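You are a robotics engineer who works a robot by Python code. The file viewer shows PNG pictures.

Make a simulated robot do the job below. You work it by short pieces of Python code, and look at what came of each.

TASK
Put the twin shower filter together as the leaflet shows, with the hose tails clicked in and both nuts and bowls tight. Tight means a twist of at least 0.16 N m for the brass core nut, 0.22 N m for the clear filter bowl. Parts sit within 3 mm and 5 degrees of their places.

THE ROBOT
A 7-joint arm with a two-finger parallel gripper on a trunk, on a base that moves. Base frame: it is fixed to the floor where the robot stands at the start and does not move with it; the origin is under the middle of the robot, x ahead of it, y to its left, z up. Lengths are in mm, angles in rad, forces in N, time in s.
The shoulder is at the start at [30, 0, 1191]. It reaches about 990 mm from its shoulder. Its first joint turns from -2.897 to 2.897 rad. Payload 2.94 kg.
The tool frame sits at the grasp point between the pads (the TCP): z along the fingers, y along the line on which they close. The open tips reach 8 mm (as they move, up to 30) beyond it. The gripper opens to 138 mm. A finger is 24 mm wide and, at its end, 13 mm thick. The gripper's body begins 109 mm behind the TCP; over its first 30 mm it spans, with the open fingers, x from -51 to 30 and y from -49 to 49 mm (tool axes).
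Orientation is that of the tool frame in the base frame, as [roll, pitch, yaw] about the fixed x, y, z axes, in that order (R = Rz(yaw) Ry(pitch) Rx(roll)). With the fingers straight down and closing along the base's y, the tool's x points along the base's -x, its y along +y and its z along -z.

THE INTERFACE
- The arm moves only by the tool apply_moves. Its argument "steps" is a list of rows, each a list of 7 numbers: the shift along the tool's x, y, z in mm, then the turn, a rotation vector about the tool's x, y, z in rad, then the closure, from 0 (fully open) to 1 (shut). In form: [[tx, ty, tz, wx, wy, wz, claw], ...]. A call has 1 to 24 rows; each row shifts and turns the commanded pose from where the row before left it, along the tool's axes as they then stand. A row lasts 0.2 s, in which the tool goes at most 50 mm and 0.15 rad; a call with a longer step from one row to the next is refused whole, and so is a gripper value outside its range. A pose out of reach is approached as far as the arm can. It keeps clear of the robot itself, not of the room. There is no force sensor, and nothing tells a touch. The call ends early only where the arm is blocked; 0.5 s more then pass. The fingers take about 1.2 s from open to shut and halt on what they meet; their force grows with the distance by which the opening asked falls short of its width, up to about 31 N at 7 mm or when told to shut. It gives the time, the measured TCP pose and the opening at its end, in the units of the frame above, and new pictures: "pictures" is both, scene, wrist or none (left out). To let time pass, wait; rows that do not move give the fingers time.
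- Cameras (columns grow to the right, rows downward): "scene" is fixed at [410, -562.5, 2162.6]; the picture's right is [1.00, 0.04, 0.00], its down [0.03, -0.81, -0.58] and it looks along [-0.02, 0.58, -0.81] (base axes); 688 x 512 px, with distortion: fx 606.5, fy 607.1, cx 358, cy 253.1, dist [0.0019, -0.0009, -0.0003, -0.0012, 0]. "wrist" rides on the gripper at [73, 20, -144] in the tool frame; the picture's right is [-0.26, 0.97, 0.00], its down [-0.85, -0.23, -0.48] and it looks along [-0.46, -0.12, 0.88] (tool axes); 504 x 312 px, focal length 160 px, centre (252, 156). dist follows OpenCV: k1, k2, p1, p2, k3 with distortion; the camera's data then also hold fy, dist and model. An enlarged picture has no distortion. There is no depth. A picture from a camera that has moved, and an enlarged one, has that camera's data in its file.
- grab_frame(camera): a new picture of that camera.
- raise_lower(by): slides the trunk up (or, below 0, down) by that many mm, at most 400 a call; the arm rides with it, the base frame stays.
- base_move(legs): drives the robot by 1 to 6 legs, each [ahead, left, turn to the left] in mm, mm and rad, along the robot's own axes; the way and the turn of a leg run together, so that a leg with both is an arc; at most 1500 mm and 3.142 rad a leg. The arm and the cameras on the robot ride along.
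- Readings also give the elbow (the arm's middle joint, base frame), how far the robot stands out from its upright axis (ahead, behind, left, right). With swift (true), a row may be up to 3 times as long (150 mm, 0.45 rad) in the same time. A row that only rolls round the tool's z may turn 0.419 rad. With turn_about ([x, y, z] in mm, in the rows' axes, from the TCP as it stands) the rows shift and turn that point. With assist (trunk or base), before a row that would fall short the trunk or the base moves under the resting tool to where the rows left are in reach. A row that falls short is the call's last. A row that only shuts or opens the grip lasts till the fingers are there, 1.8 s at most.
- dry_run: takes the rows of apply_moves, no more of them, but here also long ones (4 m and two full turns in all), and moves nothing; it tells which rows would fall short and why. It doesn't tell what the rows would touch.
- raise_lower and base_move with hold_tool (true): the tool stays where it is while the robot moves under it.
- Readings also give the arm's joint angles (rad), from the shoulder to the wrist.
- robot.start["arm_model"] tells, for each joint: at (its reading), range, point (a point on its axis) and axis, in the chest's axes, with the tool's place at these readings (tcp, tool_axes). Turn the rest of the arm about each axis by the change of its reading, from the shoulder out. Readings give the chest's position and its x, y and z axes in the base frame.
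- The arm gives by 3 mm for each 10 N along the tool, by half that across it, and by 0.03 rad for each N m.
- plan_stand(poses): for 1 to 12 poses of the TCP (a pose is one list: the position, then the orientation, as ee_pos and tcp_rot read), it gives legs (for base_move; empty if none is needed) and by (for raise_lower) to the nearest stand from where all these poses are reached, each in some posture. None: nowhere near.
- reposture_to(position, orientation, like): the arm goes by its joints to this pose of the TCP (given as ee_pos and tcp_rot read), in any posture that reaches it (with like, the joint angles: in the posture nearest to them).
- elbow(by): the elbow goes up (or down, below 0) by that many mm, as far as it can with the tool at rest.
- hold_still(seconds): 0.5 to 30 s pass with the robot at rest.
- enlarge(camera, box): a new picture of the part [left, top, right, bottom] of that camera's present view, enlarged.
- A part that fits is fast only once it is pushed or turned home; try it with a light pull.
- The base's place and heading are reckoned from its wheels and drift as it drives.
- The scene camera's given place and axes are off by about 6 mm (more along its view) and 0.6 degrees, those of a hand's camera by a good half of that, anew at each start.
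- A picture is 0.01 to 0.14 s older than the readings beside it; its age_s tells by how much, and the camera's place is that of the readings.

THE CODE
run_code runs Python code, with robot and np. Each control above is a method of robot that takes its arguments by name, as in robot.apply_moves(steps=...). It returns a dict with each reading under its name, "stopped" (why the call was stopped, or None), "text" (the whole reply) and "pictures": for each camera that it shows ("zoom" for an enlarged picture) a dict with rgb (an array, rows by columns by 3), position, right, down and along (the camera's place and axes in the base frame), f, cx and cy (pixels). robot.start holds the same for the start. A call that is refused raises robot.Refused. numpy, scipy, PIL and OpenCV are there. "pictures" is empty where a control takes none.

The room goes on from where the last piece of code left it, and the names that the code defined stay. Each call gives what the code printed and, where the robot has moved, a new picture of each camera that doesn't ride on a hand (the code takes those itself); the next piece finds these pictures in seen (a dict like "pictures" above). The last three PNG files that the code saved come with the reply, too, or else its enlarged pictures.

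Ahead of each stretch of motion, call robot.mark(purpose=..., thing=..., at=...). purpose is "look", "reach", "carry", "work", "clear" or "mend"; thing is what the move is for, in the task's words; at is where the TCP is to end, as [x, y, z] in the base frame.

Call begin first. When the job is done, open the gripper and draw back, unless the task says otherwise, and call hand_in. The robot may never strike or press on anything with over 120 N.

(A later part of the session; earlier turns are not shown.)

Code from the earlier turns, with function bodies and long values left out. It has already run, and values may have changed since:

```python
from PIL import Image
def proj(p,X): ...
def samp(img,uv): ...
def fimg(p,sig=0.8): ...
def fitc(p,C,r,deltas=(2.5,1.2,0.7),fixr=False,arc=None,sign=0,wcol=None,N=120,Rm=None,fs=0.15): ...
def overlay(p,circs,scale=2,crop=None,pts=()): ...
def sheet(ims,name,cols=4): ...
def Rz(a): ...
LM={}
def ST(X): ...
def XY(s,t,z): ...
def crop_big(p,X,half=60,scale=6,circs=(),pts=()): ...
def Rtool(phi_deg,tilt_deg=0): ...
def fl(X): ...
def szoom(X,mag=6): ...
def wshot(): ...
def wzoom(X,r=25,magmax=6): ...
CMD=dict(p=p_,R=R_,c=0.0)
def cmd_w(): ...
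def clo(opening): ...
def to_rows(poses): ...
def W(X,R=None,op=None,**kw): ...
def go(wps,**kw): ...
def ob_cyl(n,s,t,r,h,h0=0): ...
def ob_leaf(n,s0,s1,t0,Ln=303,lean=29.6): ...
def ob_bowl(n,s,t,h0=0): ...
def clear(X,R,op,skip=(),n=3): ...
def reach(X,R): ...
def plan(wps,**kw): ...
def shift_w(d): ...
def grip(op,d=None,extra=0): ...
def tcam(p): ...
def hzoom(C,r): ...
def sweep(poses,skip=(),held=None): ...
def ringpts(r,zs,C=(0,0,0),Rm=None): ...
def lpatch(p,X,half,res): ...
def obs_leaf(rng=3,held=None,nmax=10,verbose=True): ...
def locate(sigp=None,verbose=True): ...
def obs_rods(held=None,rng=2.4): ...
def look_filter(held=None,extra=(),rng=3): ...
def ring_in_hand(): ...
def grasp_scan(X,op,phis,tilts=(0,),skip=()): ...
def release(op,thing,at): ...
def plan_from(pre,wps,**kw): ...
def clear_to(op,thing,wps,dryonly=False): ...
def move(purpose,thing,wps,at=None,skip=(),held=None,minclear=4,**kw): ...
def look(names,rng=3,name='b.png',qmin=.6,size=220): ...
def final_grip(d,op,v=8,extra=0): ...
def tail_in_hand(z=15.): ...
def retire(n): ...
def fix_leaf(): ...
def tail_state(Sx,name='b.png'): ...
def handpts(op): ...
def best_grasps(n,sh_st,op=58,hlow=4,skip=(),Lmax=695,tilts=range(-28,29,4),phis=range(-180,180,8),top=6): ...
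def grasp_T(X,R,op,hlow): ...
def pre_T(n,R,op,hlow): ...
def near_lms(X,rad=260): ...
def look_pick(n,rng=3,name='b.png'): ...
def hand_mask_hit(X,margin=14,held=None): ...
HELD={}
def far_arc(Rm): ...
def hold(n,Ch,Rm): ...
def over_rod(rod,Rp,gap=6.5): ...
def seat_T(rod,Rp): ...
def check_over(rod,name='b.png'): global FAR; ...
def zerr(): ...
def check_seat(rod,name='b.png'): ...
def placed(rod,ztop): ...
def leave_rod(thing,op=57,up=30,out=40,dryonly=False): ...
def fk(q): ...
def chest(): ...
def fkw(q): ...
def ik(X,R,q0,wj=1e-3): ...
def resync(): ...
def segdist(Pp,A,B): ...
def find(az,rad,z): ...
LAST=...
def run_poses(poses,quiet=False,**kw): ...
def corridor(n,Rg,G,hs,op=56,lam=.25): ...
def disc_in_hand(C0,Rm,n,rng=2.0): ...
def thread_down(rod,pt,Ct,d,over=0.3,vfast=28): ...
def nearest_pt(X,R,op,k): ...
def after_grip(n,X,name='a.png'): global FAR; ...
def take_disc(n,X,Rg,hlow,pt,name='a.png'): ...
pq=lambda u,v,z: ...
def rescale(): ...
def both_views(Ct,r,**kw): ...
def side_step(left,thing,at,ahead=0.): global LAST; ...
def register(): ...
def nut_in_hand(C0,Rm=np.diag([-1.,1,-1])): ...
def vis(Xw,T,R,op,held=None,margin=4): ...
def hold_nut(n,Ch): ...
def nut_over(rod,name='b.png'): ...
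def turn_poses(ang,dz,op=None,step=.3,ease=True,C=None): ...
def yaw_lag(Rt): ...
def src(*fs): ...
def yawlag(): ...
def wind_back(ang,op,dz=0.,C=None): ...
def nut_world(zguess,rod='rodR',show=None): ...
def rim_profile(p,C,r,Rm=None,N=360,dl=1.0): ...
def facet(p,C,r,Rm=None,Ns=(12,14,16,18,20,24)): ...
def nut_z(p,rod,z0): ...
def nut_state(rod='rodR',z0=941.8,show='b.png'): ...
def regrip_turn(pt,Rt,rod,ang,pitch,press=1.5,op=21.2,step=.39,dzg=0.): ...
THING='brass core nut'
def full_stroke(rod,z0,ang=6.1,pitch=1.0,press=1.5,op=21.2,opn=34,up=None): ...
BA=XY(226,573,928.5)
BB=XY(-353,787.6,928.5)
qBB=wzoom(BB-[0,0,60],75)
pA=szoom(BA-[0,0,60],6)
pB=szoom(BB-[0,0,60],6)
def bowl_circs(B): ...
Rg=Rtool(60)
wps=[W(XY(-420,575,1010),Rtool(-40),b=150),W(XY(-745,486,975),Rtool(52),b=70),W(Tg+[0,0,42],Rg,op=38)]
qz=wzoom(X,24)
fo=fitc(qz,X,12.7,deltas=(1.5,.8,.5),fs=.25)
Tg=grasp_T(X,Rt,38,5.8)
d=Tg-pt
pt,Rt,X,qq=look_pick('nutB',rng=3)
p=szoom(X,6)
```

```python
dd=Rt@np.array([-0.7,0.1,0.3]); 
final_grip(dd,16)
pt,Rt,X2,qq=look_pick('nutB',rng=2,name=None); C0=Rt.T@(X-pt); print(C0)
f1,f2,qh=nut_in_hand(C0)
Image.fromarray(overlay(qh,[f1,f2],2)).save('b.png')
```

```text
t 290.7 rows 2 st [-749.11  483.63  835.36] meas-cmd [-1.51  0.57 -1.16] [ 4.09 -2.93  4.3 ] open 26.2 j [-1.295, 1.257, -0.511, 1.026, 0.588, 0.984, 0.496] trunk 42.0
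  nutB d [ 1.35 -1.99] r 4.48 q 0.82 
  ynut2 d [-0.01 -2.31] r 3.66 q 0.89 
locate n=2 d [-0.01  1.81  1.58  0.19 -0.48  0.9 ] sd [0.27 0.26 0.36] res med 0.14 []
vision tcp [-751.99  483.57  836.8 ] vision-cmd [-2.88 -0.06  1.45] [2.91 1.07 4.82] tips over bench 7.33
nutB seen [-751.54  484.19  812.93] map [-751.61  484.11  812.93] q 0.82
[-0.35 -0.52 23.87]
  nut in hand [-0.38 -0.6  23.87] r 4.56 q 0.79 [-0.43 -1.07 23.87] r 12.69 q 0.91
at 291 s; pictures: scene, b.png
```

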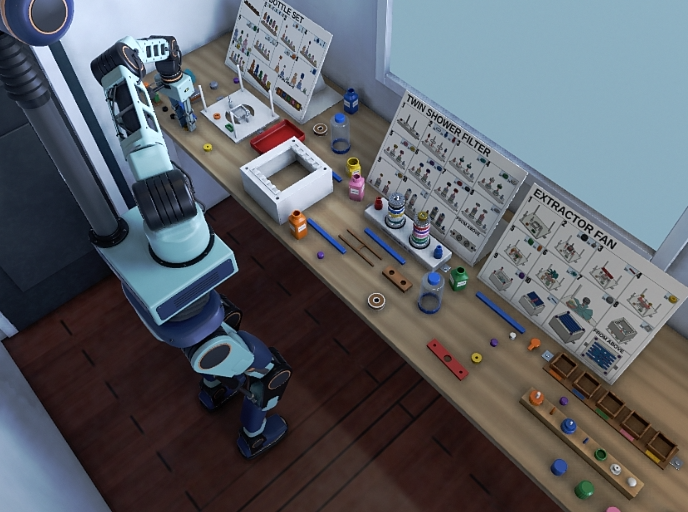

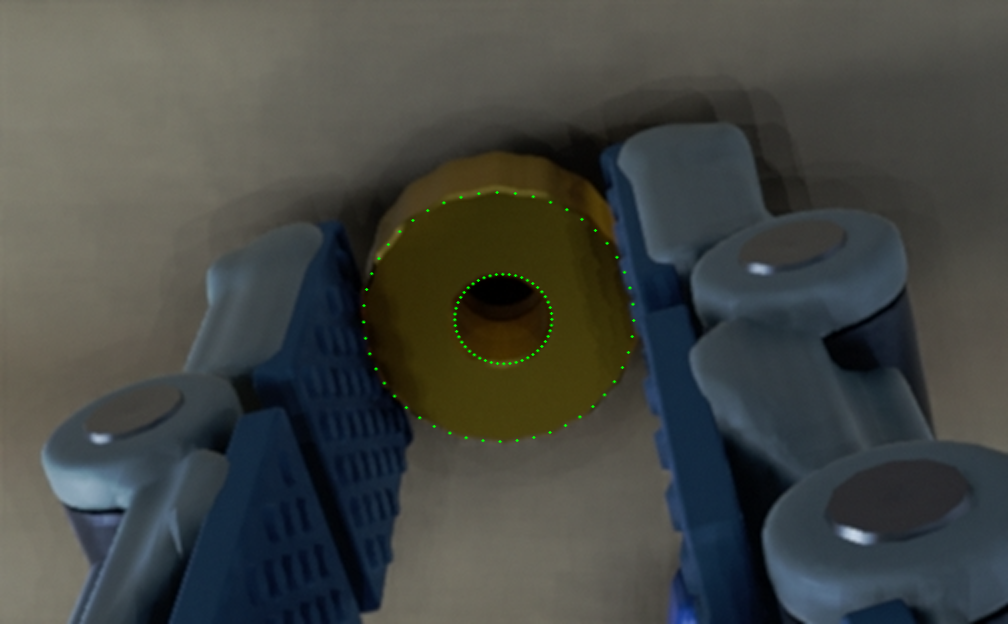

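```python
f1,f2,qh=nut_in_hand(np.array([0.4,-0.4,22.0])); Ch=(f1['C']+f2['C'])/2
hold_nut('nutB',Ch)
Rp=Rtool(200); T=over_rod('rodL',Rp,gap=8); p0,R0=cmd_w(); print(ST(T))
wps=[W(p0+[0,0,135],Rtool(72),b=70),W(XY(-330,600,1005),Rtool(140),b=150),W(T+XY(-25,-6,22),Rtool(196),b=20),W(T,Rp)]
ps=plan(wps); print(len(ps),sweep(ps,held=(26,HELD['pts'])))
print(robot.dry_run(steps=to_rows(ps[::-1][::2][::-1]))['text'])
tp=[(ps[-1][0],ps[-1][1]@Rz(a),CMD['c']) for a in np.linspace(.6,6.6,11)]
print(robot.dry_run(steps=to_rows(ps[::-1][::4][::-1]+tp))['text'])
```

```text
nut in hand [ 0.39 -0.36 22.  ] r 4.50 q 0.86 [ 0.34 -0.79 22.  ] r 12.55 q 0.88
[-11.83 686.11 981.68]
23 [('rodL', (9.3, 22)), ('stackL', (22.2, 22)), ('bar4', (23.6, 0)), ('fanpost2', (36.7, 6))]
every row is in reach
every row is in reach
at 291 s; pictures: scene, 1621_zoom.png
```

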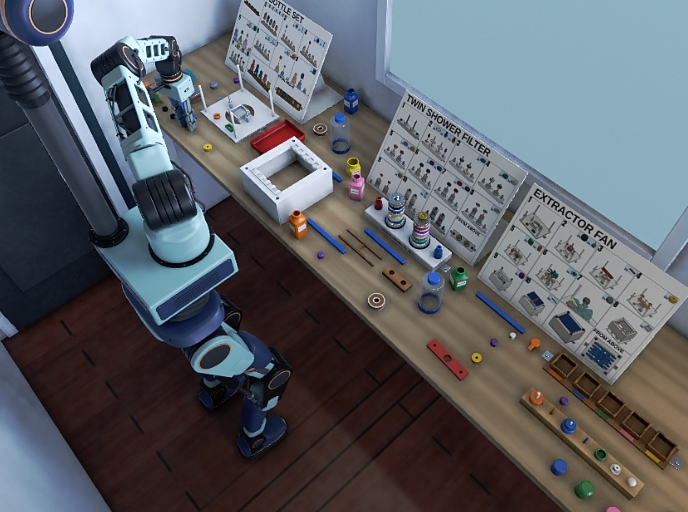

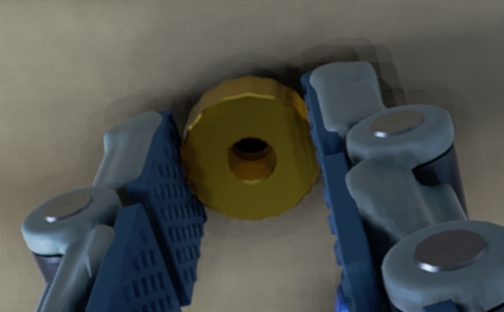

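```python
move('carry','brass core nut',wps,at=T-[0,0,17],held=(26,HELD['pts']))
pt,Rt,Ct,d=nut_over('rodL')
X,fs_,fw=both_views(Ct,12.65,deltas=(1,.6),fs=.25); print('nut in tool',Rt.T@(X-pt))
```

```text
carry 23 [('rodL', (9.3, 22)), ('stackL', (22.2, 22)), ('bar4', (23.6, 0)), ('fanpost2', (36.7, 6))]
t 295.8 rows 23 st [-11.83 686.11 981.68] meas-cmd [-2.23  0.94 -2.58] [ 4.51  3.87 -2.16] open 26.2 j [0.374, 0.719, 0.084, 1.52, -0.063, 0.906, -2.985] trunk 42.0
[('rodR', np.float64(3.08), 1.0)]
leaf 8 of 14
  btail2 d [-2.03 -1.18] r 4.01 q 1.00 
locate n=10 d [ 2.19 -0.42  0.08 -0.17 -0.59 -0.43] sd [0.2  0.25 0.14] res med 0.02 []
vision tcp [-12.09 688.89 980.06] vision-cmd [-0.26  2.78 -1.61] [ 2.37  4.4  -2.85] tips over bench 150.59
  nut in hand [ 0.3  -0.03 22.  ] r 4.25 q 0.58 [ 0.36 -0.72 22.  ] r 12.60 q 0.89
nut top [-12.39 689.41 958.07] bottom to stud tip [ 0.24 -2.75 -6.39] tool tilt [-4.4   2.38]
scene [-12.73 689.77 958.07] 12.47 0.43 wrist [-12.8  689.6  958.07] 12.58 0.88 tri [-12.7  689.67 958.22] [0.05 0.05]
nut in tool [ 0.43 -0.77 21.84]
at 296 s; pictures: scene, b.png
```

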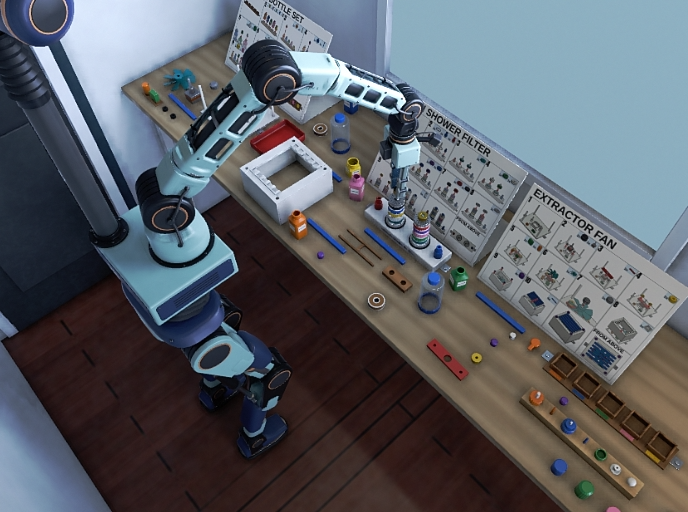

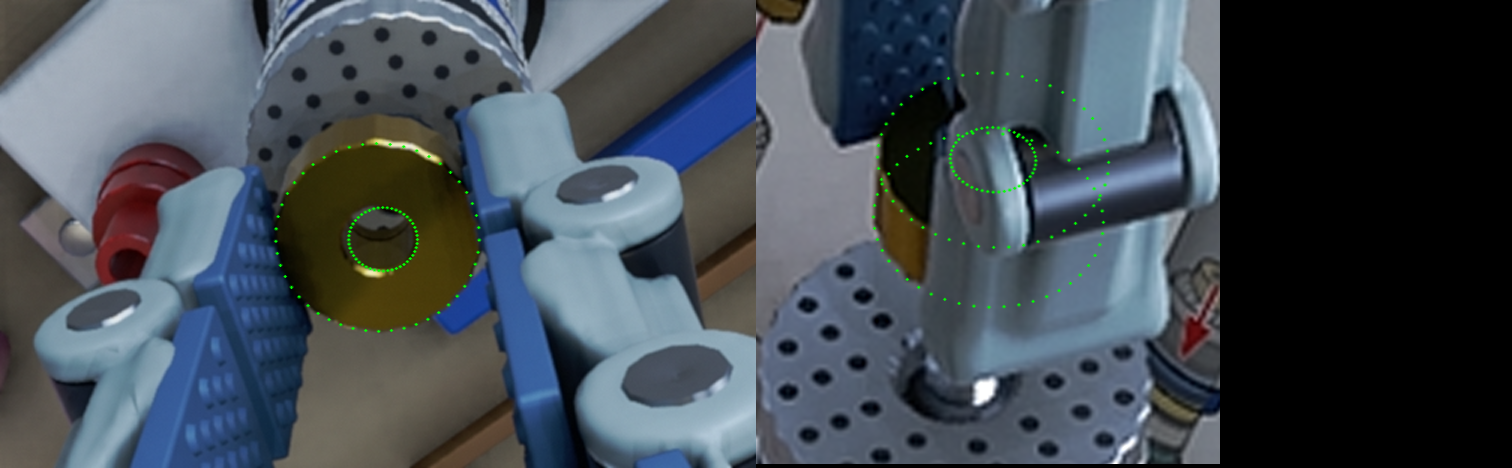

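```python
hold_nut('nutB',[0.4,-0.65,21.85])
Cb=pt+Rt@(HELD['Ch']+[0,0,13.5]); d=LM['rodL']-Cb; print(ST(d))
go([W(cmd_w()[0]+d+[0,0,1.5],v=8)])
pt,Rt,Ct,d=nut_over('rodL')
X,fs_,fw=both_views(Ct,12.65,deltas=(1,.6),fs=.25); print('nut in tool',Rt.T@(X-pt))
Cb=pt+Rt@(HELD['Ch']+[0,0,13.5]); d=LM['rodL']-Cb; print(ST(d))
```

```text
[ 0.46 -2.93 -6.54]
t 296.4 rows 1 st [-11.37 683.19 976.63] meas-cmd [-2.19  1.17 -1.13] [ 4.15  4.8  -2.16] open 26.2 j [0.394, 0.723, 0.112, 1.529, -0.089, 0.895, -2.967] trunk 42.0
[('rodR', np.float64(3.12), 1.0)]
leaf 11 of 14
  btail2 d [ 0.85 -1.93] r 4.02 q 1.00 
locate n=13 d [ 1.14  1.02 -1.4   0.84  0.01 -0.77] sd [0.19 0.24 0.12] res med 0.04 []
vision tcp [-11.85 686.67 975.96] vision-cmd [-0.48  3.49 -0.67] [-0.04  3.21 -3.74] tips over bench 146.49
  nut in hand [ 0.43 -0.03 21.85] r 4.30 q 0.61 [ 0.37 -0.8  21.85] r 12.56 q 0.86
nut top [-12.12 687.21 954.11] bottom to stud tip [-0.04 -0.52 -2.44] tool tilt [-3.21 -0.03]
scene [-12.52 687.17 954.11] 12.31 0.43 wrist [-12.47 687.35 954.11] 12.55 0.85 tri [-12.56 687.28 953.95] [0.05 0.05]
nut in tool [ 0.28 -0.85 22.01]
[ 0.18 -0.62 -2.44]
at 296 s; pictures: scene, b.png
```

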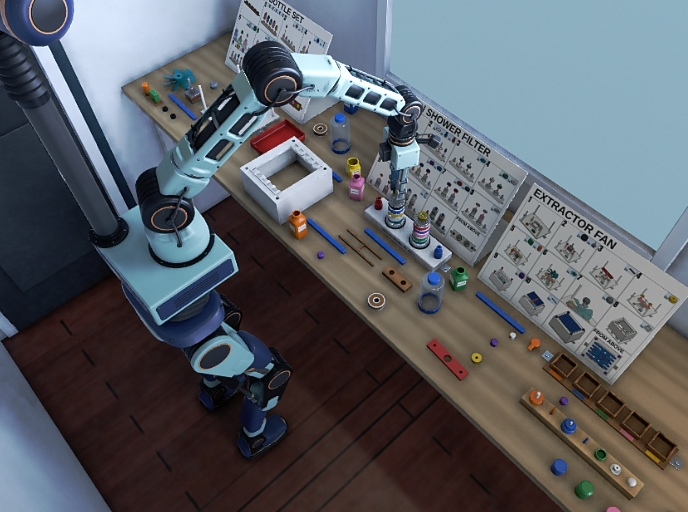

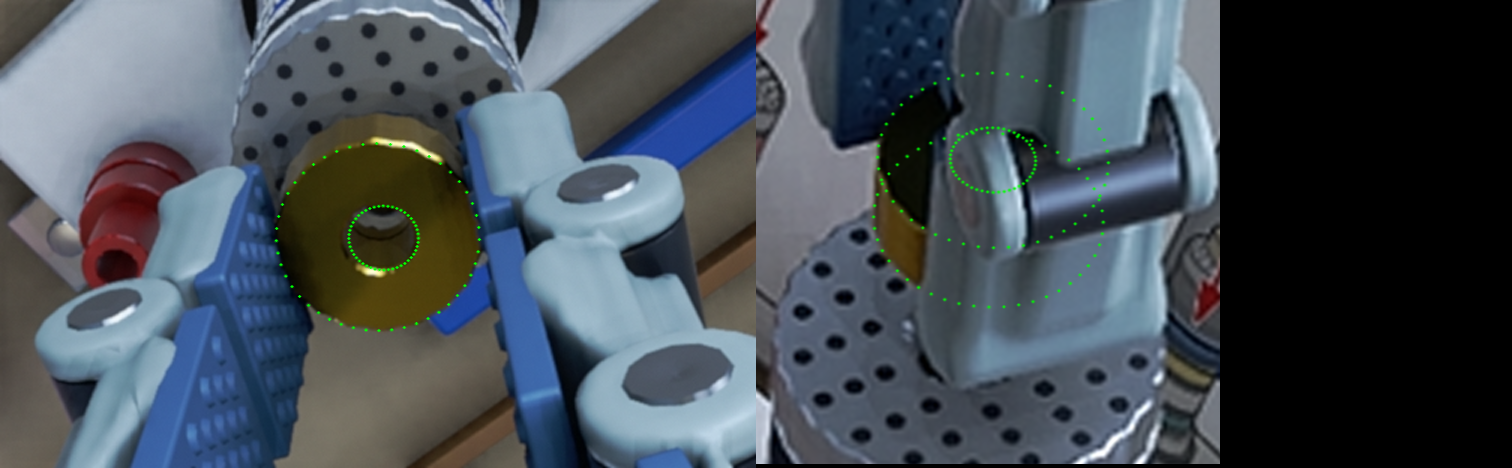

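```python
go([W(cmd_w()[0]+XY(.15,-.7,-3),v=4,b=2),W(cmd_w()[0]+XY(.15,-.7,-12),v=4)])
pt,Rt,Ct,d=nut_over('rodL'); print('lag',yawlag())
```

```text
t 297.4 rows 4 st [-11.22 682.49 964.63] meas-cmd [-2.07  1.87  1.07] [ 5.01 -0.2   5.85] open 26.2 j [0.478, 0.749, 0.236, 1.536, -0.204, 0.88, -2.894] trunk 42.0
[('rodR', np.float64(3.08), 1.0)]
leaf 14 of 14
  btail2 d [ 1.51 -0.25] r 4.00 q 1.00 
locate n=16 d [-0.92  1.25 -0.29 -0.15 -0.62 -0.72] sd [0.16 0.22 0.12] res med 0.03 []
vision tcp [-11.71 685.93 966.12] vision-cmd [-0.49  3.44  1.48] [3.32 1.71 4.  ] tips over bench 136.64
  nut in hand [ 0.68 -0.38 21.85] r 4.23 q 0.71 [ 0.45 -0.72 21.85] r 12.59 q 0.87
nut top [-12.01 686.75 944.27] bottom to stud tip [-0.17 -0.1   7.41] tool tilt [-1.72  3.32]
lag (np.float64(5.849030647504624), array([-0.14,  2.78,  1.07]))
at 297 s; pictures: scene, b.png
```

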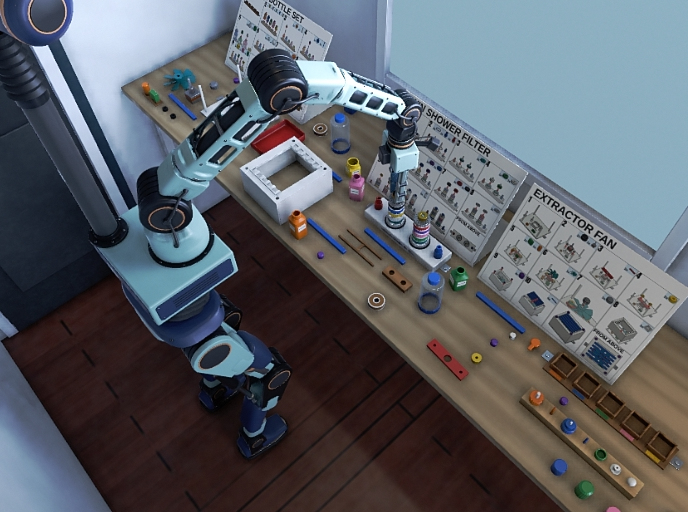

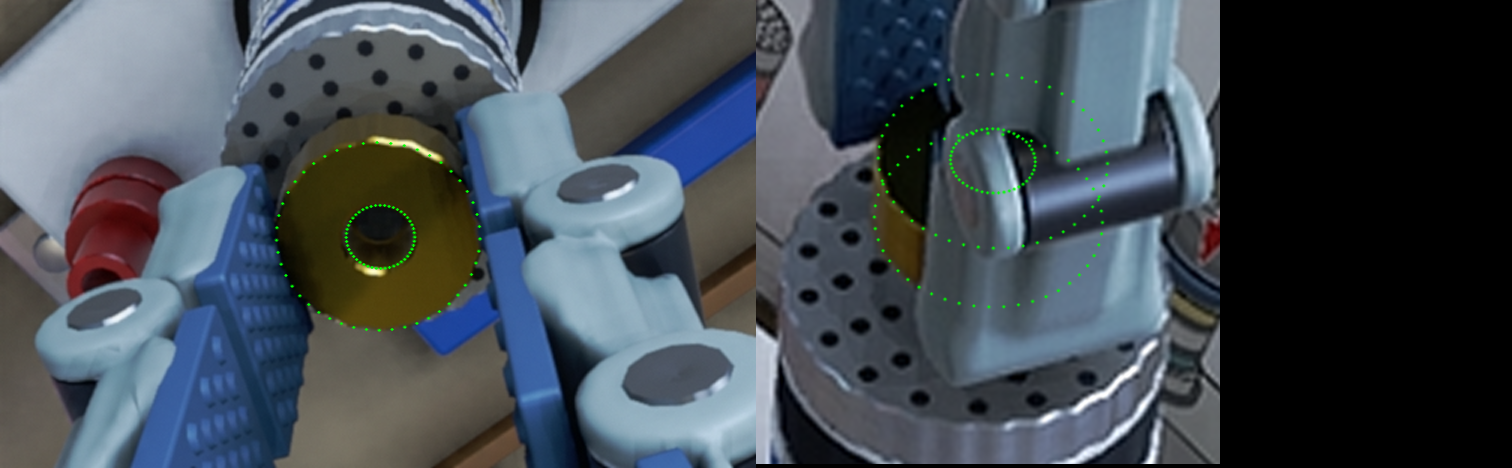

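```python
hold_nut('nutB',[0.45,-0.6,21.85])
robot.mark(purpose='work',thing=THING,at=fl(CMD['p']-[0,0,2.5]))
run_poses(turn_poses(6.6,-2.5,op=21.2,step=.36)); TURNED=6.6; print('lag',yawlag(),LAST["joints allow a turn about the tool's z of"])
pt,Rt,o,qD=nut_state('rodL',z0=942.3)
```

```text
t 302.0 rows 20 st [-11.44 682.41 962.13] meas-cmd [-1.49  2.02  0.67] [1.59 0.08 0.66] open 24.8 j [-0.351, 1.086, -1.121, 1.536, 1.031, 1.192, 2.916] trunk 42.0
lag (np.float64(0.6591428959773539), array([0.37, 2.48, 0.67])) [0.175, -6.283]
[('rodL', np.float64(2.98), 1.0), ('rodR', np.float64(3.07), 1.0)]
leaf 12 of 12
locate n=14 d [-0.52  1.06  0.15  0.42  0.51 -0.44] sd [0.16 0.17 0.15] res med 0.02 []
vision tcp [-11.74 686.1  962.82] vision-cmd [-0.3   3.69  0.69] [3.96 0.34 2.03] tips over bench 133.37
  stud [-12.23 686.66 938.18] q 0.99 nut top by rim 942.52 by hole 941.66 q 0.86 0.72
  facet world (0.111, 17.4) in hand 15.4 tcp z 962.82
at 302 s; pictures: scene, b.png
```

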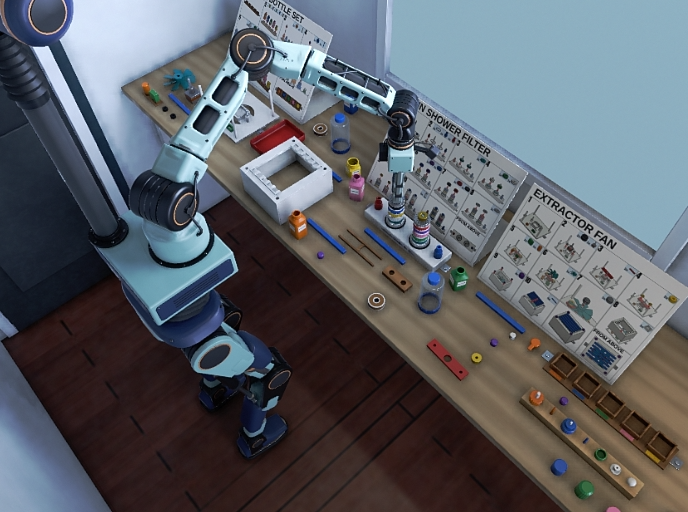

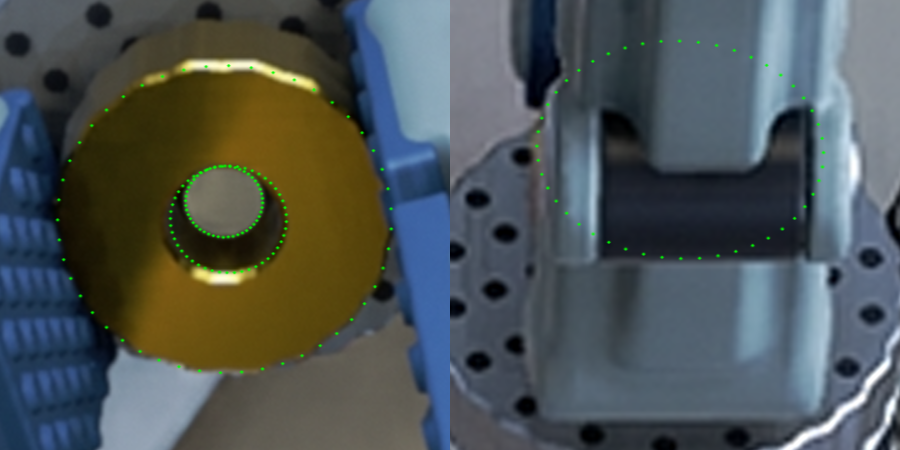

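```python
LM['rodL'][:2]=(LM['rodL'][:2]+XY(-12.23,686.66,0)[:2])/2
hold_nut('nutB',[0.3,-0.35,21.5])
pt,Rt,o,qD=full_stroke('rodL',942.0,ang=6.55,up=2.6,press=1.2); TURNED+=6.55
if o[0]<942.1:
    pt,Rt,o,qD=full_stroke('rodL',941.0,ang=6.55,up=1.4,press=1.0); TURNED+=6.55
```

```text
t 306.4 rows 19 st [-11.32 682.44 964.73] meas-cmd [-1.61  3.97 -0.13] [-1.83  0.44  9.85] open 33.7 j [0.468, 0.747, 0.222, 1.532, -0.197, 0.883, -2.852] trunk 42.0
lag (np.float64(9.845243640400252), array([ 1.67,  3.94, -0.13]))
[('rodL', np.float64(2.94), 0.93), ('rodR', np.float64(3.06), 1.0)]
leaf 13 of 13
  btail2 d [ 0.03 -0.61] r 4.01 q 1.00 
locate n=16 d [ 0.31  1.    0.67 -0.3  -0.3  -0.72] sd [0.16 0.17 0.11] res med 0.03 []
vision tcp [-11.31 686.85 964.86] vision-cmd [0.01 4.41 0.12] [ 0.62 -1.8   8.15] tips over bench 135.38
  stud [-12.21 686.63 938.18] q 0.93 nut top by rim 942.48 by hole 941.70 q 0.98 0.69
  facet world (0.081, 17.2) in hand 19.6 tcp z 964.86
t 311.0 rows 19 st [-12.21 681.79 962.49] meas-cmd [-1.66  3.71 -0.79] [ 4.74 -2.77 -0.33] open 25.9 j [-0.358, 1.093, -1.134, 1.539, 1.045, 1.201, 2.911] trunk 42.0
lag (np.float64(-0.33396712954153707), array([ 1.45,  3.79, -0.79])) [0.175, -6.283]
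[('rodR', np.float64(3.09), 1.0)]
leaf 12 of 12
locate n=13 d [ 0.16  1.36 -0.28  0.59  0.64  1.46] sd [0.17 0.22 0.18] res med 0.03 []
vision tcp [-11.27 686.62 963.2 ] vision-cmd [0.94 4.83 0.71] [4.89 1.14 1.11] tips over bench 133.73
  stud [-12.29 686.67 938.18] q 0.99 nut top by rim 942.02 by hole 940.48 q 0.7 0.77
  facet world (0.049, 4.2) in hand 2.3 tcp z 963.20
t 315.6 rows 19 st [-12.09 681.82 963.89] meas-cmd [-3.47  2.83 -1.59] [-0.25 -4.3   5.84] open 34.5 j [0.463, 0.745, 0.22, 1.543, -0.197, 0.871, -2.845] trunk 42.0
lag (np.float64(5.841255879713826), array([-0.46,  4.45, -1.59]))
[('rodL', np.float64(3.03), 0.92), ('rodR', np.float64(3.08), 1.0)]
leaf 11 of 13
  btail2 d [ 0.7  -1.48] r 4.02 q 1.00 
locate n=14 d [ 0.69  1.37 -0.4   0.12 -0.21 -0.9 ] sd [0.17 0.18 0.11] res med 0.03 []
vision tcp [-13.66 686.37 962.97] vision-cmd [-1.57  4.55 -0.92] [ 3.24 -3.28  5.56] tips over bench 133.51
  stud [-12.2  686.66 938.18] q 0.89 nut top by rim 941.54 by hole 940.81 q 0.94 0.71
  facet world (0.094, 2.7) in hand 5.2 tcp z 962.97
t 319.8 rows 19 st [-10.66 681.6  961.85] meas-cmd [-2.5   3.31 -1.35] [ 0.91 -5.96  5.66] open 25.0 j [-0.358, 1.093, -1.131, 1.539, 1.044, 1.196, 2.909] trunk 42.0
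lag (np.float64(5.660903852977478), array([ 0.57,  4.11, -1.35])) [0.175, -6.283]
[('rodR', np.float64(3.08), 1.0)]
leaf 11 of 12
locate n=12 d [-1.    3.    0.04  0.7   0.69  2.23] sd [0.17 0.22 0.19] res med 0.04 []
vision tcp [-11.49 686.39 961.31] vision-cmd [-0.83  4.79 -0.54] [ 5.58 -1.92  4.14] tips over bench 131.85
  stud [-12.16 686.68 938.18] q 1.00 nut top by rim 940.19 by hole 939.60 q 0.87 0.77
  facet world (0.076, 11.2) in hand 9.1 tcp z 961.31
at 320 s; pictures: scene, a.png, b.png
```

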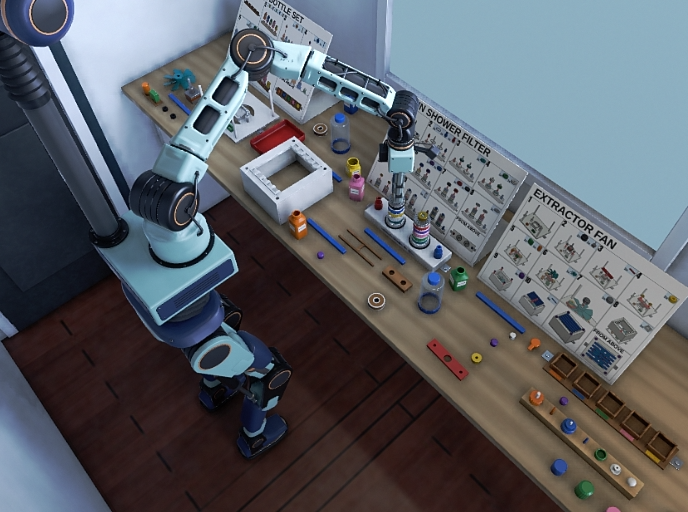

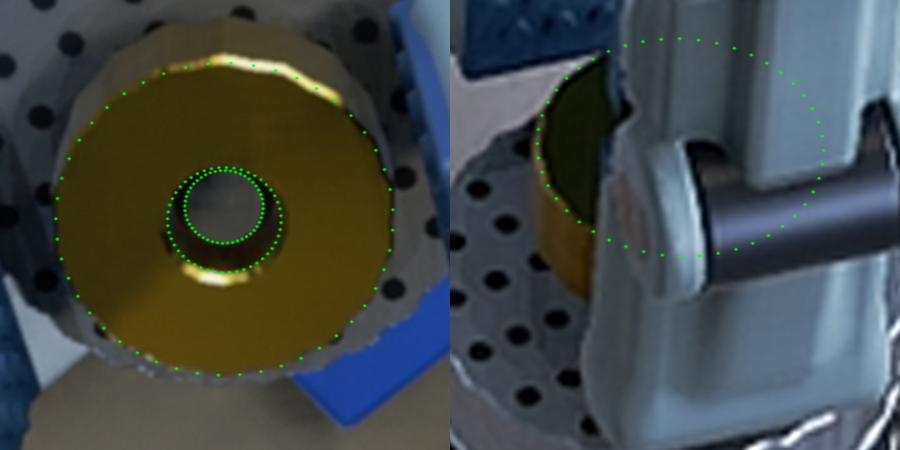

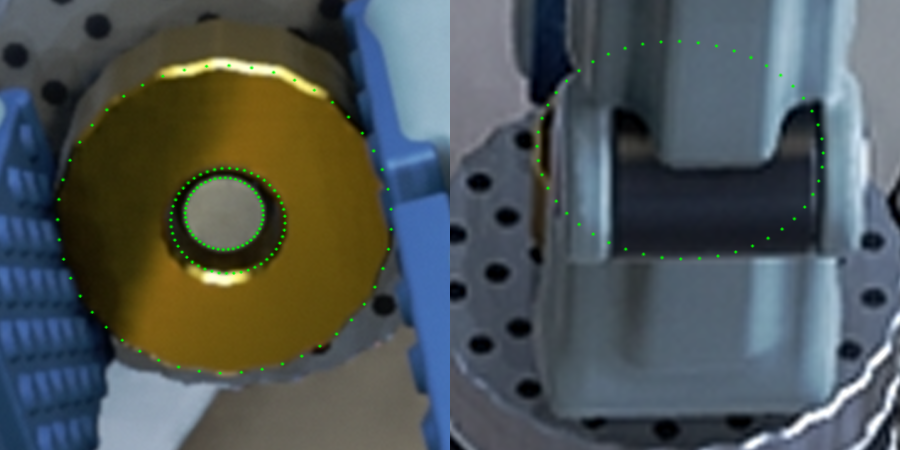

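```python
pt,Rt,o,qD=full_stroke('rodL',939.9,ang=6.55,up=1.2,press=.8); TURNED+=6.55
```

```text
t 324.3 rows 19 st [-10.54 681.63 963.05] meas-cmd [-2.48  1.86 -2.25] [3.41 1.14 8.84] open 33.7 j [0.471, 0.75, 0.222, 1.543, -0.194, 0.869, -2.857] trunk 42.0
lag (np.float64(8.844440701805048), array([-0.44,  3.07, -2.25]))
[('rodL', np.float64(3.03), 1.0), ('rodR', np.float64(3.07), 1.0)]
leaf 13 of 13
  btail2 d [ 0.92 -0.91] r 3.98 q 1.00 
locate n=16 d [-0.07  1.1   0.37  1.26 -0.3  -0.59] sd [0.16 0.17 0.11] res med 0.03 []
vision tcp [-11.18 684.4  962.17] vision-cmd [-0.64  2.76 -0.88] [0.4  2.18 8.55] tips over bench 132.69
  stud [-12.23 686.69 938.18] q 1.00 nut top by rim 940.15 by hole 939.72 q 0.93 0.78
  facet world (0.115, 7.7) in hand 10.1 tcp z 962.17
t 328.5 rows 19 st [-11.47 683.45 961.2 ] meas-cmd [-0.45  2.4  -2.6 ] [ 2.94 -6.86  0.67] open 25.9 j [-0.358, 1.101, -1.133, 1.539, 1.052, 1.194, 2.906] trunk 42.0
lag (np.float64(0.6682142621510277), array([ 1.38,  2.01, -2.6 ])) [0.175, -6.283]
[('rodL', np.float64(3.09), 1.0), ('rodR', np.float64(3.09), 1.0)]
leaf 11 of 11
locate n=13 d [ 1.29  0.83 -0.81 -0.69 -0.05  2.08] sd [0.17 0.17 0.16] res med 0.04 []
vision tcp [-10.95 686.96 959.71] vision-cmd [ 0.53  3.52 -1.49] [ 5.71 -2.59  3.37] tips over bench 130.24
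  stud [-12.18 686.68 938.18] q 1.00 nut top by rim 939.21 by hole 938.42 q 0.83 0.77
  facet world (0.062, 17.7) in hand 15.7 tcp z 959.71
at 328 s; pictures: scene, a.png, b.png
```

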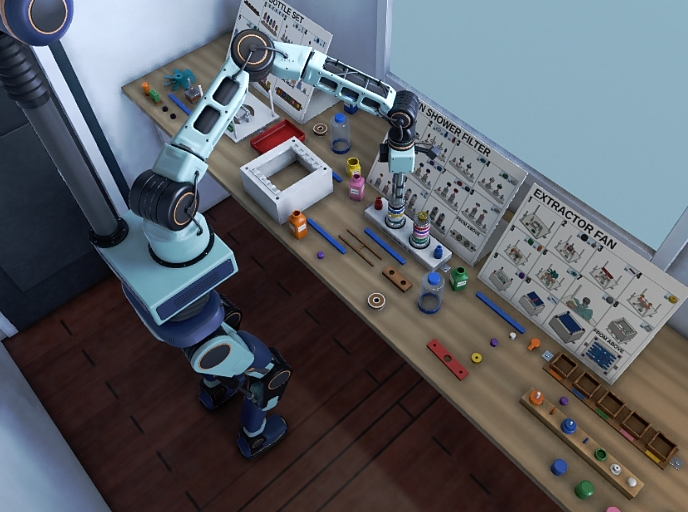

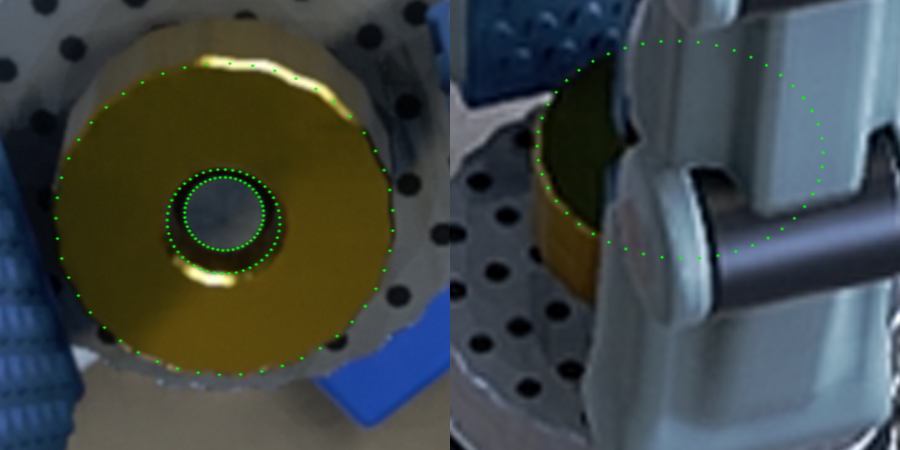

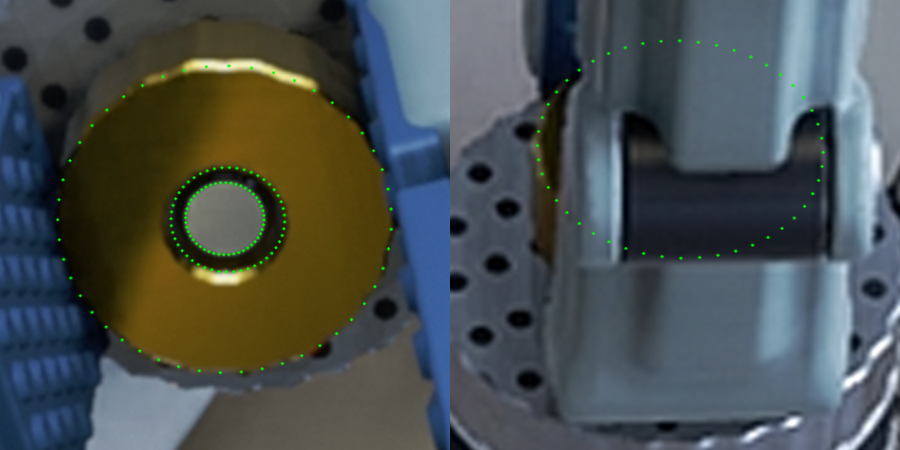

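```python
robot.mark(purpose='work',thing=THING,at=fl(CMD['p']))
ps=[(CMD['p'],CMD['R'],clo(15))]+turn_poses(0.15,0,op=15,step=.05,ease=False)
run_poses(ps); TURNED+=.15; print('lag',yawlag(),LAST["joints allow a turn about the tool's z of"])
pt,Rt,o,qE=nut_state('rodL',z0=938.6)
```

```text
t 329.8 rows 4 st [-11.54 683.44 961.2 ] meas-cmd [-1.37  1.41 -2.2 ] [-0.49  1.05  4.66] open 25.3 j [-0.396, 1.196, -1.257, 1.534, 1.168, 1.295, 3.011] trunk 42.0
lag (np.float64(4.659438837466365), array([ 0.03,  1.97, -2.2 ])) [0.0, -6.283]
[('rodR', np.float64(3.09), 1.0)]
leaf 13 of 14
locate n=14 d [-0.01  2.21 -0.53  1.04  0.11 -0.33] sd [0.17 0.2  0.17] res med 0.04 []
vision tcp [-11.6  686.43 959.83] vision-cmd [-0.06  2.98 -1.37] [-1.38  0.22  3.1 ] tips over bench 130.37
  stud [-12.26 686.74 938.18] q 0.99 nut top by rim 938.71 by hole 939.35 q 0.89 0.78
  facet world (0.102, 17.3) in hand 3.9 tcp z 959.83
at 330 s; pictures: scene, b.png
```

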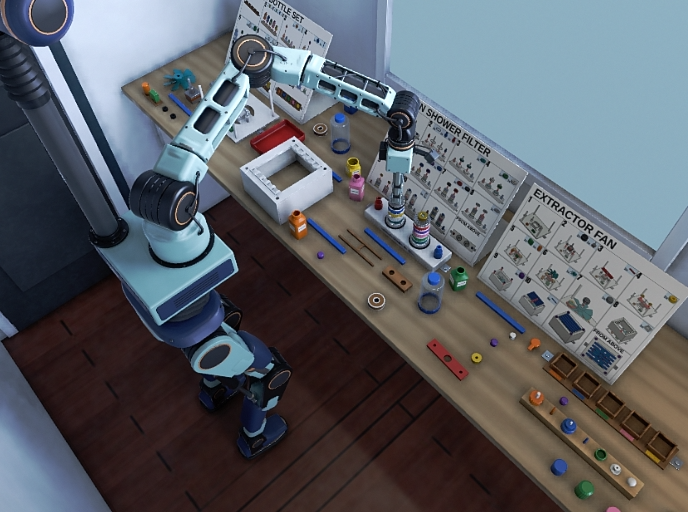

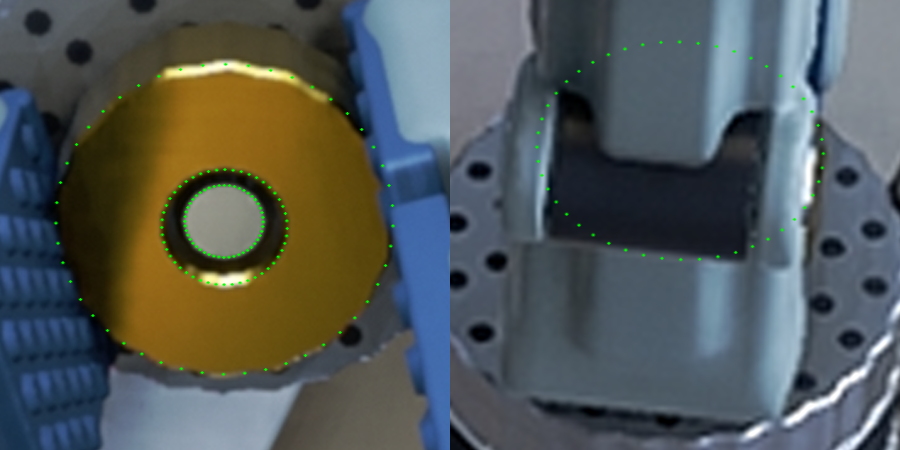

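```python
robot.mark(purpose='work',thing=THING,at=fl(CMD['p']))
run_poses([(CMD['p'],CMD['R'],clo(35))]); print('lag',yawlag())
pt,Rt,o,qF2=nut_state('rodL',z0=938.6)
def unwrap_img(p,C,r0=10.5,r1=15,N=900,M=120):
    img=fimg(p); ang=np.linspace(0,2*np.pi,N,endpoint=False); rs=np.linspace(r1,r0,M)
    P=C+rs[:,None,None]*np.stack([np.cos(ang),np.sin(ang),0*ang],-1)[None]
    return np.clip(samp(img,proj(p,P))*1.6,0,255).astype('uint8')
ims=[]
for qq_ in (qD,qE,qF2):
    C=LM['rodL'].copy(); C[2]=938.7; f=fitc(qq_,C,12.7,deltas=(1.2,.6),fs=.25); ims.append(unwrap_img(qq_,f['C'],11.5,14,1440,150))
Image.fromarray(np.vstack(ims)).save('c.png')
```

```text
t 330.4 rows 1 st [-11.54 683.44 961.2 ] meas-cmd [-1.37  2.97 -2.4 ] [-0.49  1.05  4.66] open 35.6 j [-0.398, 1.196, -1.257, 1.531, 1.168, 1.295, 3.014] trunk 42.0
lag (np.float64(4.659438837466365), array([ 1.13,  3.07, -2.4 ]))
[('rodL', np.float64(3.07), 1.0), ('rodR', np.float64(3.07), 1.0)]
leaf 13 of 13
locate n=15 d [-0.82  1.16 -0.12 -0.26 -0.13 -1.75] sd [0.16 0.15 0.14] res med 0.02 []
vision tcp [-12.85 687.21 959.63] vision-cmd [-1.31  3.77 -1.57] [-0.67  0.37  3.13] tips over bench 130.19
  stud [-12.17 686.71 938.18] q 0.99 nut top by rim 939.11 by hole 939.38 q 0.93 0.8
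  facet world (0.121, 17.2) in hand 3.8 tcp z 959.63
at 330 s; pictures: scene, b.png, c.png
```

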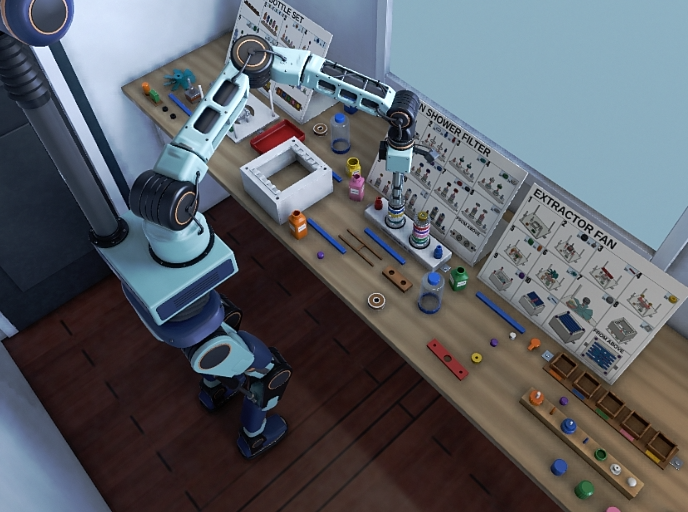

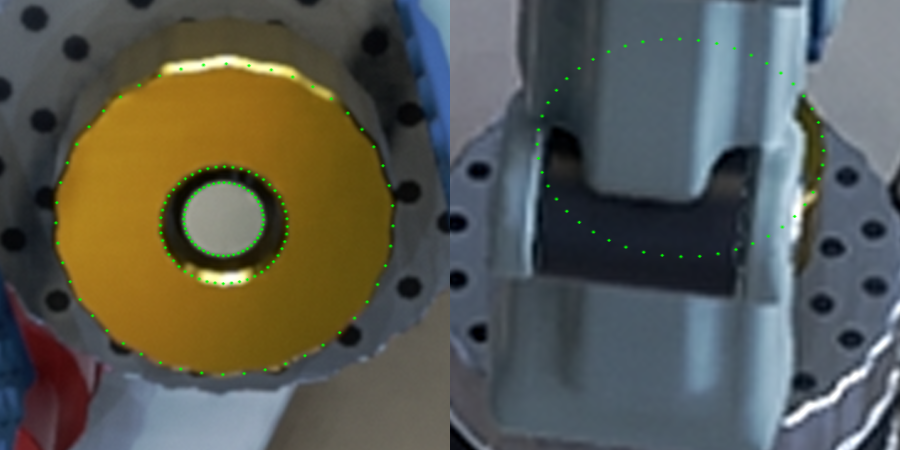

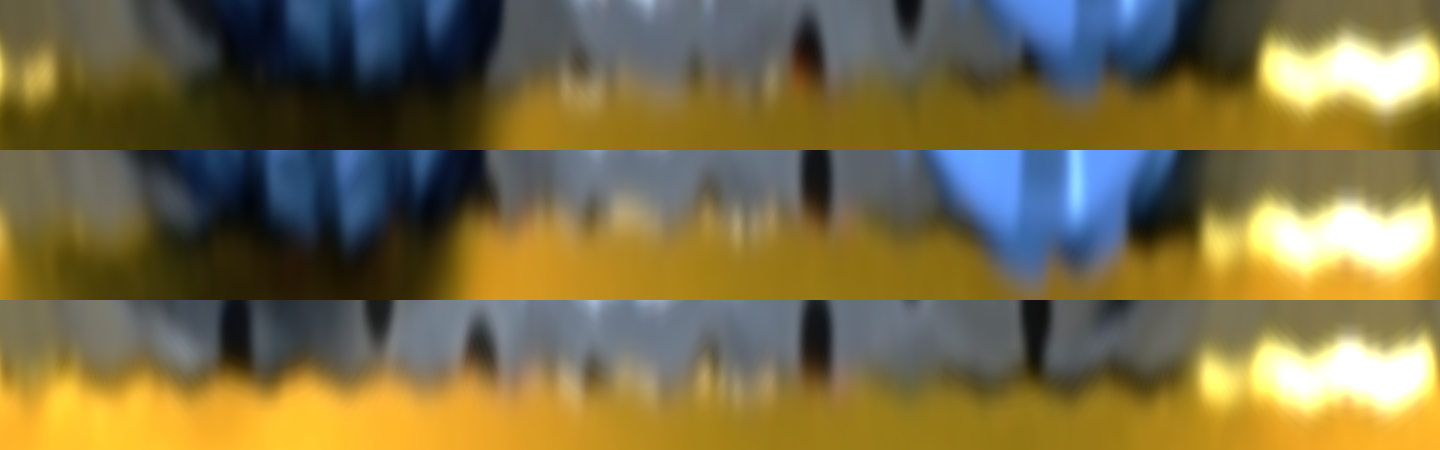

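```python
robot.mark(purpose='work',thing=THING,at=fl(CMD['p']))
wind_back(2.6,35,dz=0.); print('lag',yawlag())
pt,Rt,o,q1=nut_state('rodL',z0=938.8,show='a.png')
d=np.r_[(LM['rodL']-(pt+Rt@np.r_[HELD['Ch'][:2],20.]))[:2],np.clip(958.3-pt[2],-1.5,1.5)]; print(ST(d))
run_poses([(shift_w(d),CMD['R'],clo(10))]); print('lag',yawlag())
pt,Rt,o,q2=nut_state('rodL',z0=938.8,show='a.png')
run_poses(turn_poses(0.6,0,op=10,step=.15)); print('lag',yawlag())
pt,Rt,o,q3=nut_state('rodL',z0=938.8)
```

```text
t 332.7 rows 9 st [-11.27 684.29 961.2 ] meas-cmd [-0.64  2.12 -1.3 ] [ 1.07  0.45 -0.34] open 35.6 j [-0.25, 0.958, -0.899, 1.531, 0.826, 1.066, 0.572] trunk 42.0
lag (np.float64(-0.3411532531073195), array([ 1.04,  1.95, -1.3 ]))
[('rodL', np.float64(3.08), 1.0), ('rodR', np.float64(3.08), 1.0)]
leaf 12 of 14
  btail2 d [0.66 1.93] r 4.28 q 0.41 REJ
  rtail2 d [-2.08 -0.89] r 4.19 q 0.89 
locate n=15 d [ 1.67 -0.75  0.82 -0.19 -1.55 -0.35] sd [0.17 0.21 0.13] res med 0.03 []
vision tcp [-13.12 687.84 960.71] vision-cmd [-1.85  3.55 -0.5 ] [1.68 4.17 0.97] tips over bench 131.26
  stud [-12.16 686.68 938.18] q 0.91 nut top by rim 939.01 by hole 939.37 q 0.97 1.0
  facet world (0.112, 16.2) in hand 13.9 tcp z 960.71
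[ 1.24 -0.81 -1.5 ]
t 333.5 rows 1 st [-10.03 683.48 959.7 ] meas-cmd [-3.03  2.2  -1.1 ] [2.12 2.17 4.66] open 25.4 j [-0.248, 0.958, -0.897, 1.532, 0.827, 1.063, 0.569] trunk 42.0
lag (np.float64(4.658528456905674), array([-0.59,  3.69, -1.1 ]))
[('rodL', np.float64(3.1), 1.0), ('rodR', np.float64(3.1), 1.0)]
leaf 12 of 14
  btail2 d [0.51 1.05] r 4.19 q 0.26 REJ
  rtail2 d [ 0.69 -0.57] r 4.19 q 0.97 
locate n=15 d [-0.25  0.73  0.1   0.51 -0.43 -0.46] sd [0.17 0.2  0.13] res med 0.03 []
vision tcp [-13.04 687.15 959.51] vision-cmd [-3.01  3.67 -0.19] [2.5  3.69 3.8 ] tips over bench 130.05
  stud [-12.13 686.67 938.18] q 0.88 nut top by rim 939.01 by hole 939.25 q 0.89 0.97
  facet world (0.104, 16.3) in hand 13.9 tcp z 959.51
t 334.8 rows 5 st [ -9.86 683.27 959.7 ] meas-cmd [-0.73  2.19 -1.6 ] [0.1  2.78 7.66] open 25.9 j [-0.284, 1.009, -0.981, 1.529, 0.906, 1.11, 1.122] trunk 42.0
lag (np.float64(7.660434433527297), array([ 1.03,  2.06, -1.6 ]))
[('rodL', np.float64(3.07), 1.0), ('rodR', np.float64(3.24), 0.37)]
leaf 14 of 14
  rtail2 d [ 0.08 -0.14] r 4.21 q 0.88 
locate n=16 d [-0.22 -0.04  0.17  0.77 -0.4  -0.14] sd [0.17 0.19 0.15] res med 0.03 []
vision tcp [-11.08 686.98 958.72] vision-cmd [-1.23  3.71 -0.99] [-1.39  2.33  8.02] tips over bench 129.24
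  stud [-12.2  686.77 938.18] q 1.00 nut top by rim 939.24 by hole 938.56 q 0.92 0.94
  facet world (0.056, 8.1) in hand 19.8 tcp z 958.72
at 335 s; pictures: scene, a.png, b.png
```

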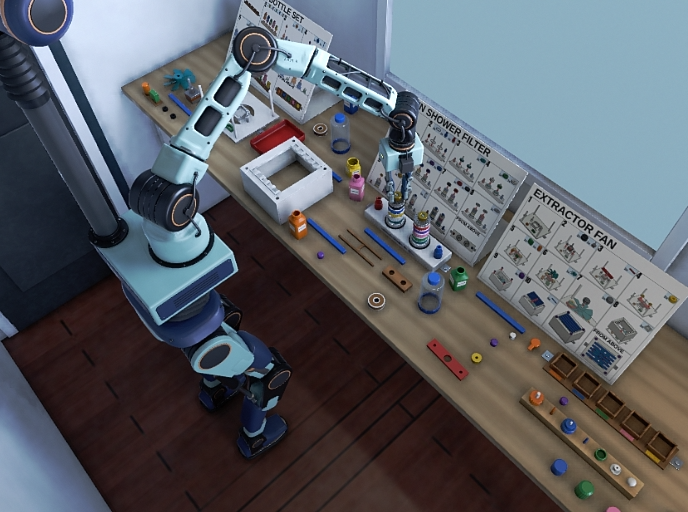

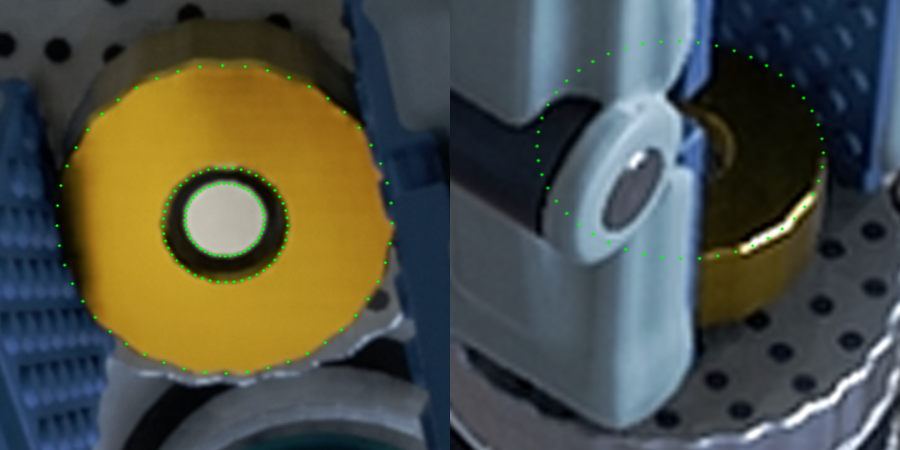

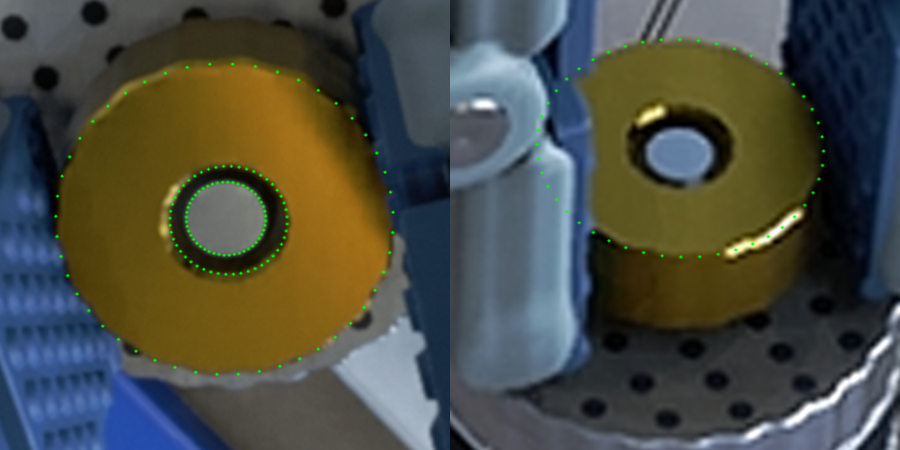

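```python
run_poses(turn_poses(0.52,0,op=10,step=.15)); print('lag',yawlag())
pt,Rt,o,q4=nut_state('rodL',z0=938.8)
ims=[]
for qq_ in (q1,q2,q3,q4):
    C=LM['rodL'].copy(); C[2]=938.7; f=fitc(qq_,C,12.7,deltas=(1.2,.6),fs=.25); ims.append(unwrap_img(qq_,f['C'],11.5,14,1440,150))
Image.fromarray(np.vstack(ims)).save('c.png')
```

```text
t 336.1 rows 5 st [ -9.83 683.03 959.7 ] meas-cmd [-3.94  2.21 -2.1 ] [-0.93  5.87  8.65] open 25.9 j [-0.321, 1.059, -1.059, 1.525, 0.981, 1.161, 1.607] trunk 42.0
lag (np.float64(8.653524925393546), array([-1.22,  4.35, -2.1 ]))
[('rodL', np.float64(3.05), 1.0), ('rodR', np.float64(3.07), 1.0)]
leaf 11 of 13
  btail2 d [ 0.84 -0.75] r 3.91 q 0.99 
  rtail2 d [1.22 0.33] r 4.13 q 0.88 
locate n=15 d [-0.88  0.87  0.68  0.93  0.81  4.38] sd [0.17 0.19 0.11] res med 0.07 []
vision tcp [-12.08 687.91 957.84] vision-cmd [-2.25  4.88 -1.87] [-4.51  3.07 11.41] tips over bench 128.37
  stud [-12.25 686.78 938.18] q 1.00 nut top by rim 939.42 by hole 938.52 q 0.93 0.76
  facet world (0.114, 6.4) in hand 7.7 tcp z 957.84
at 336 s; pictures: scene, b.png, c.png
```

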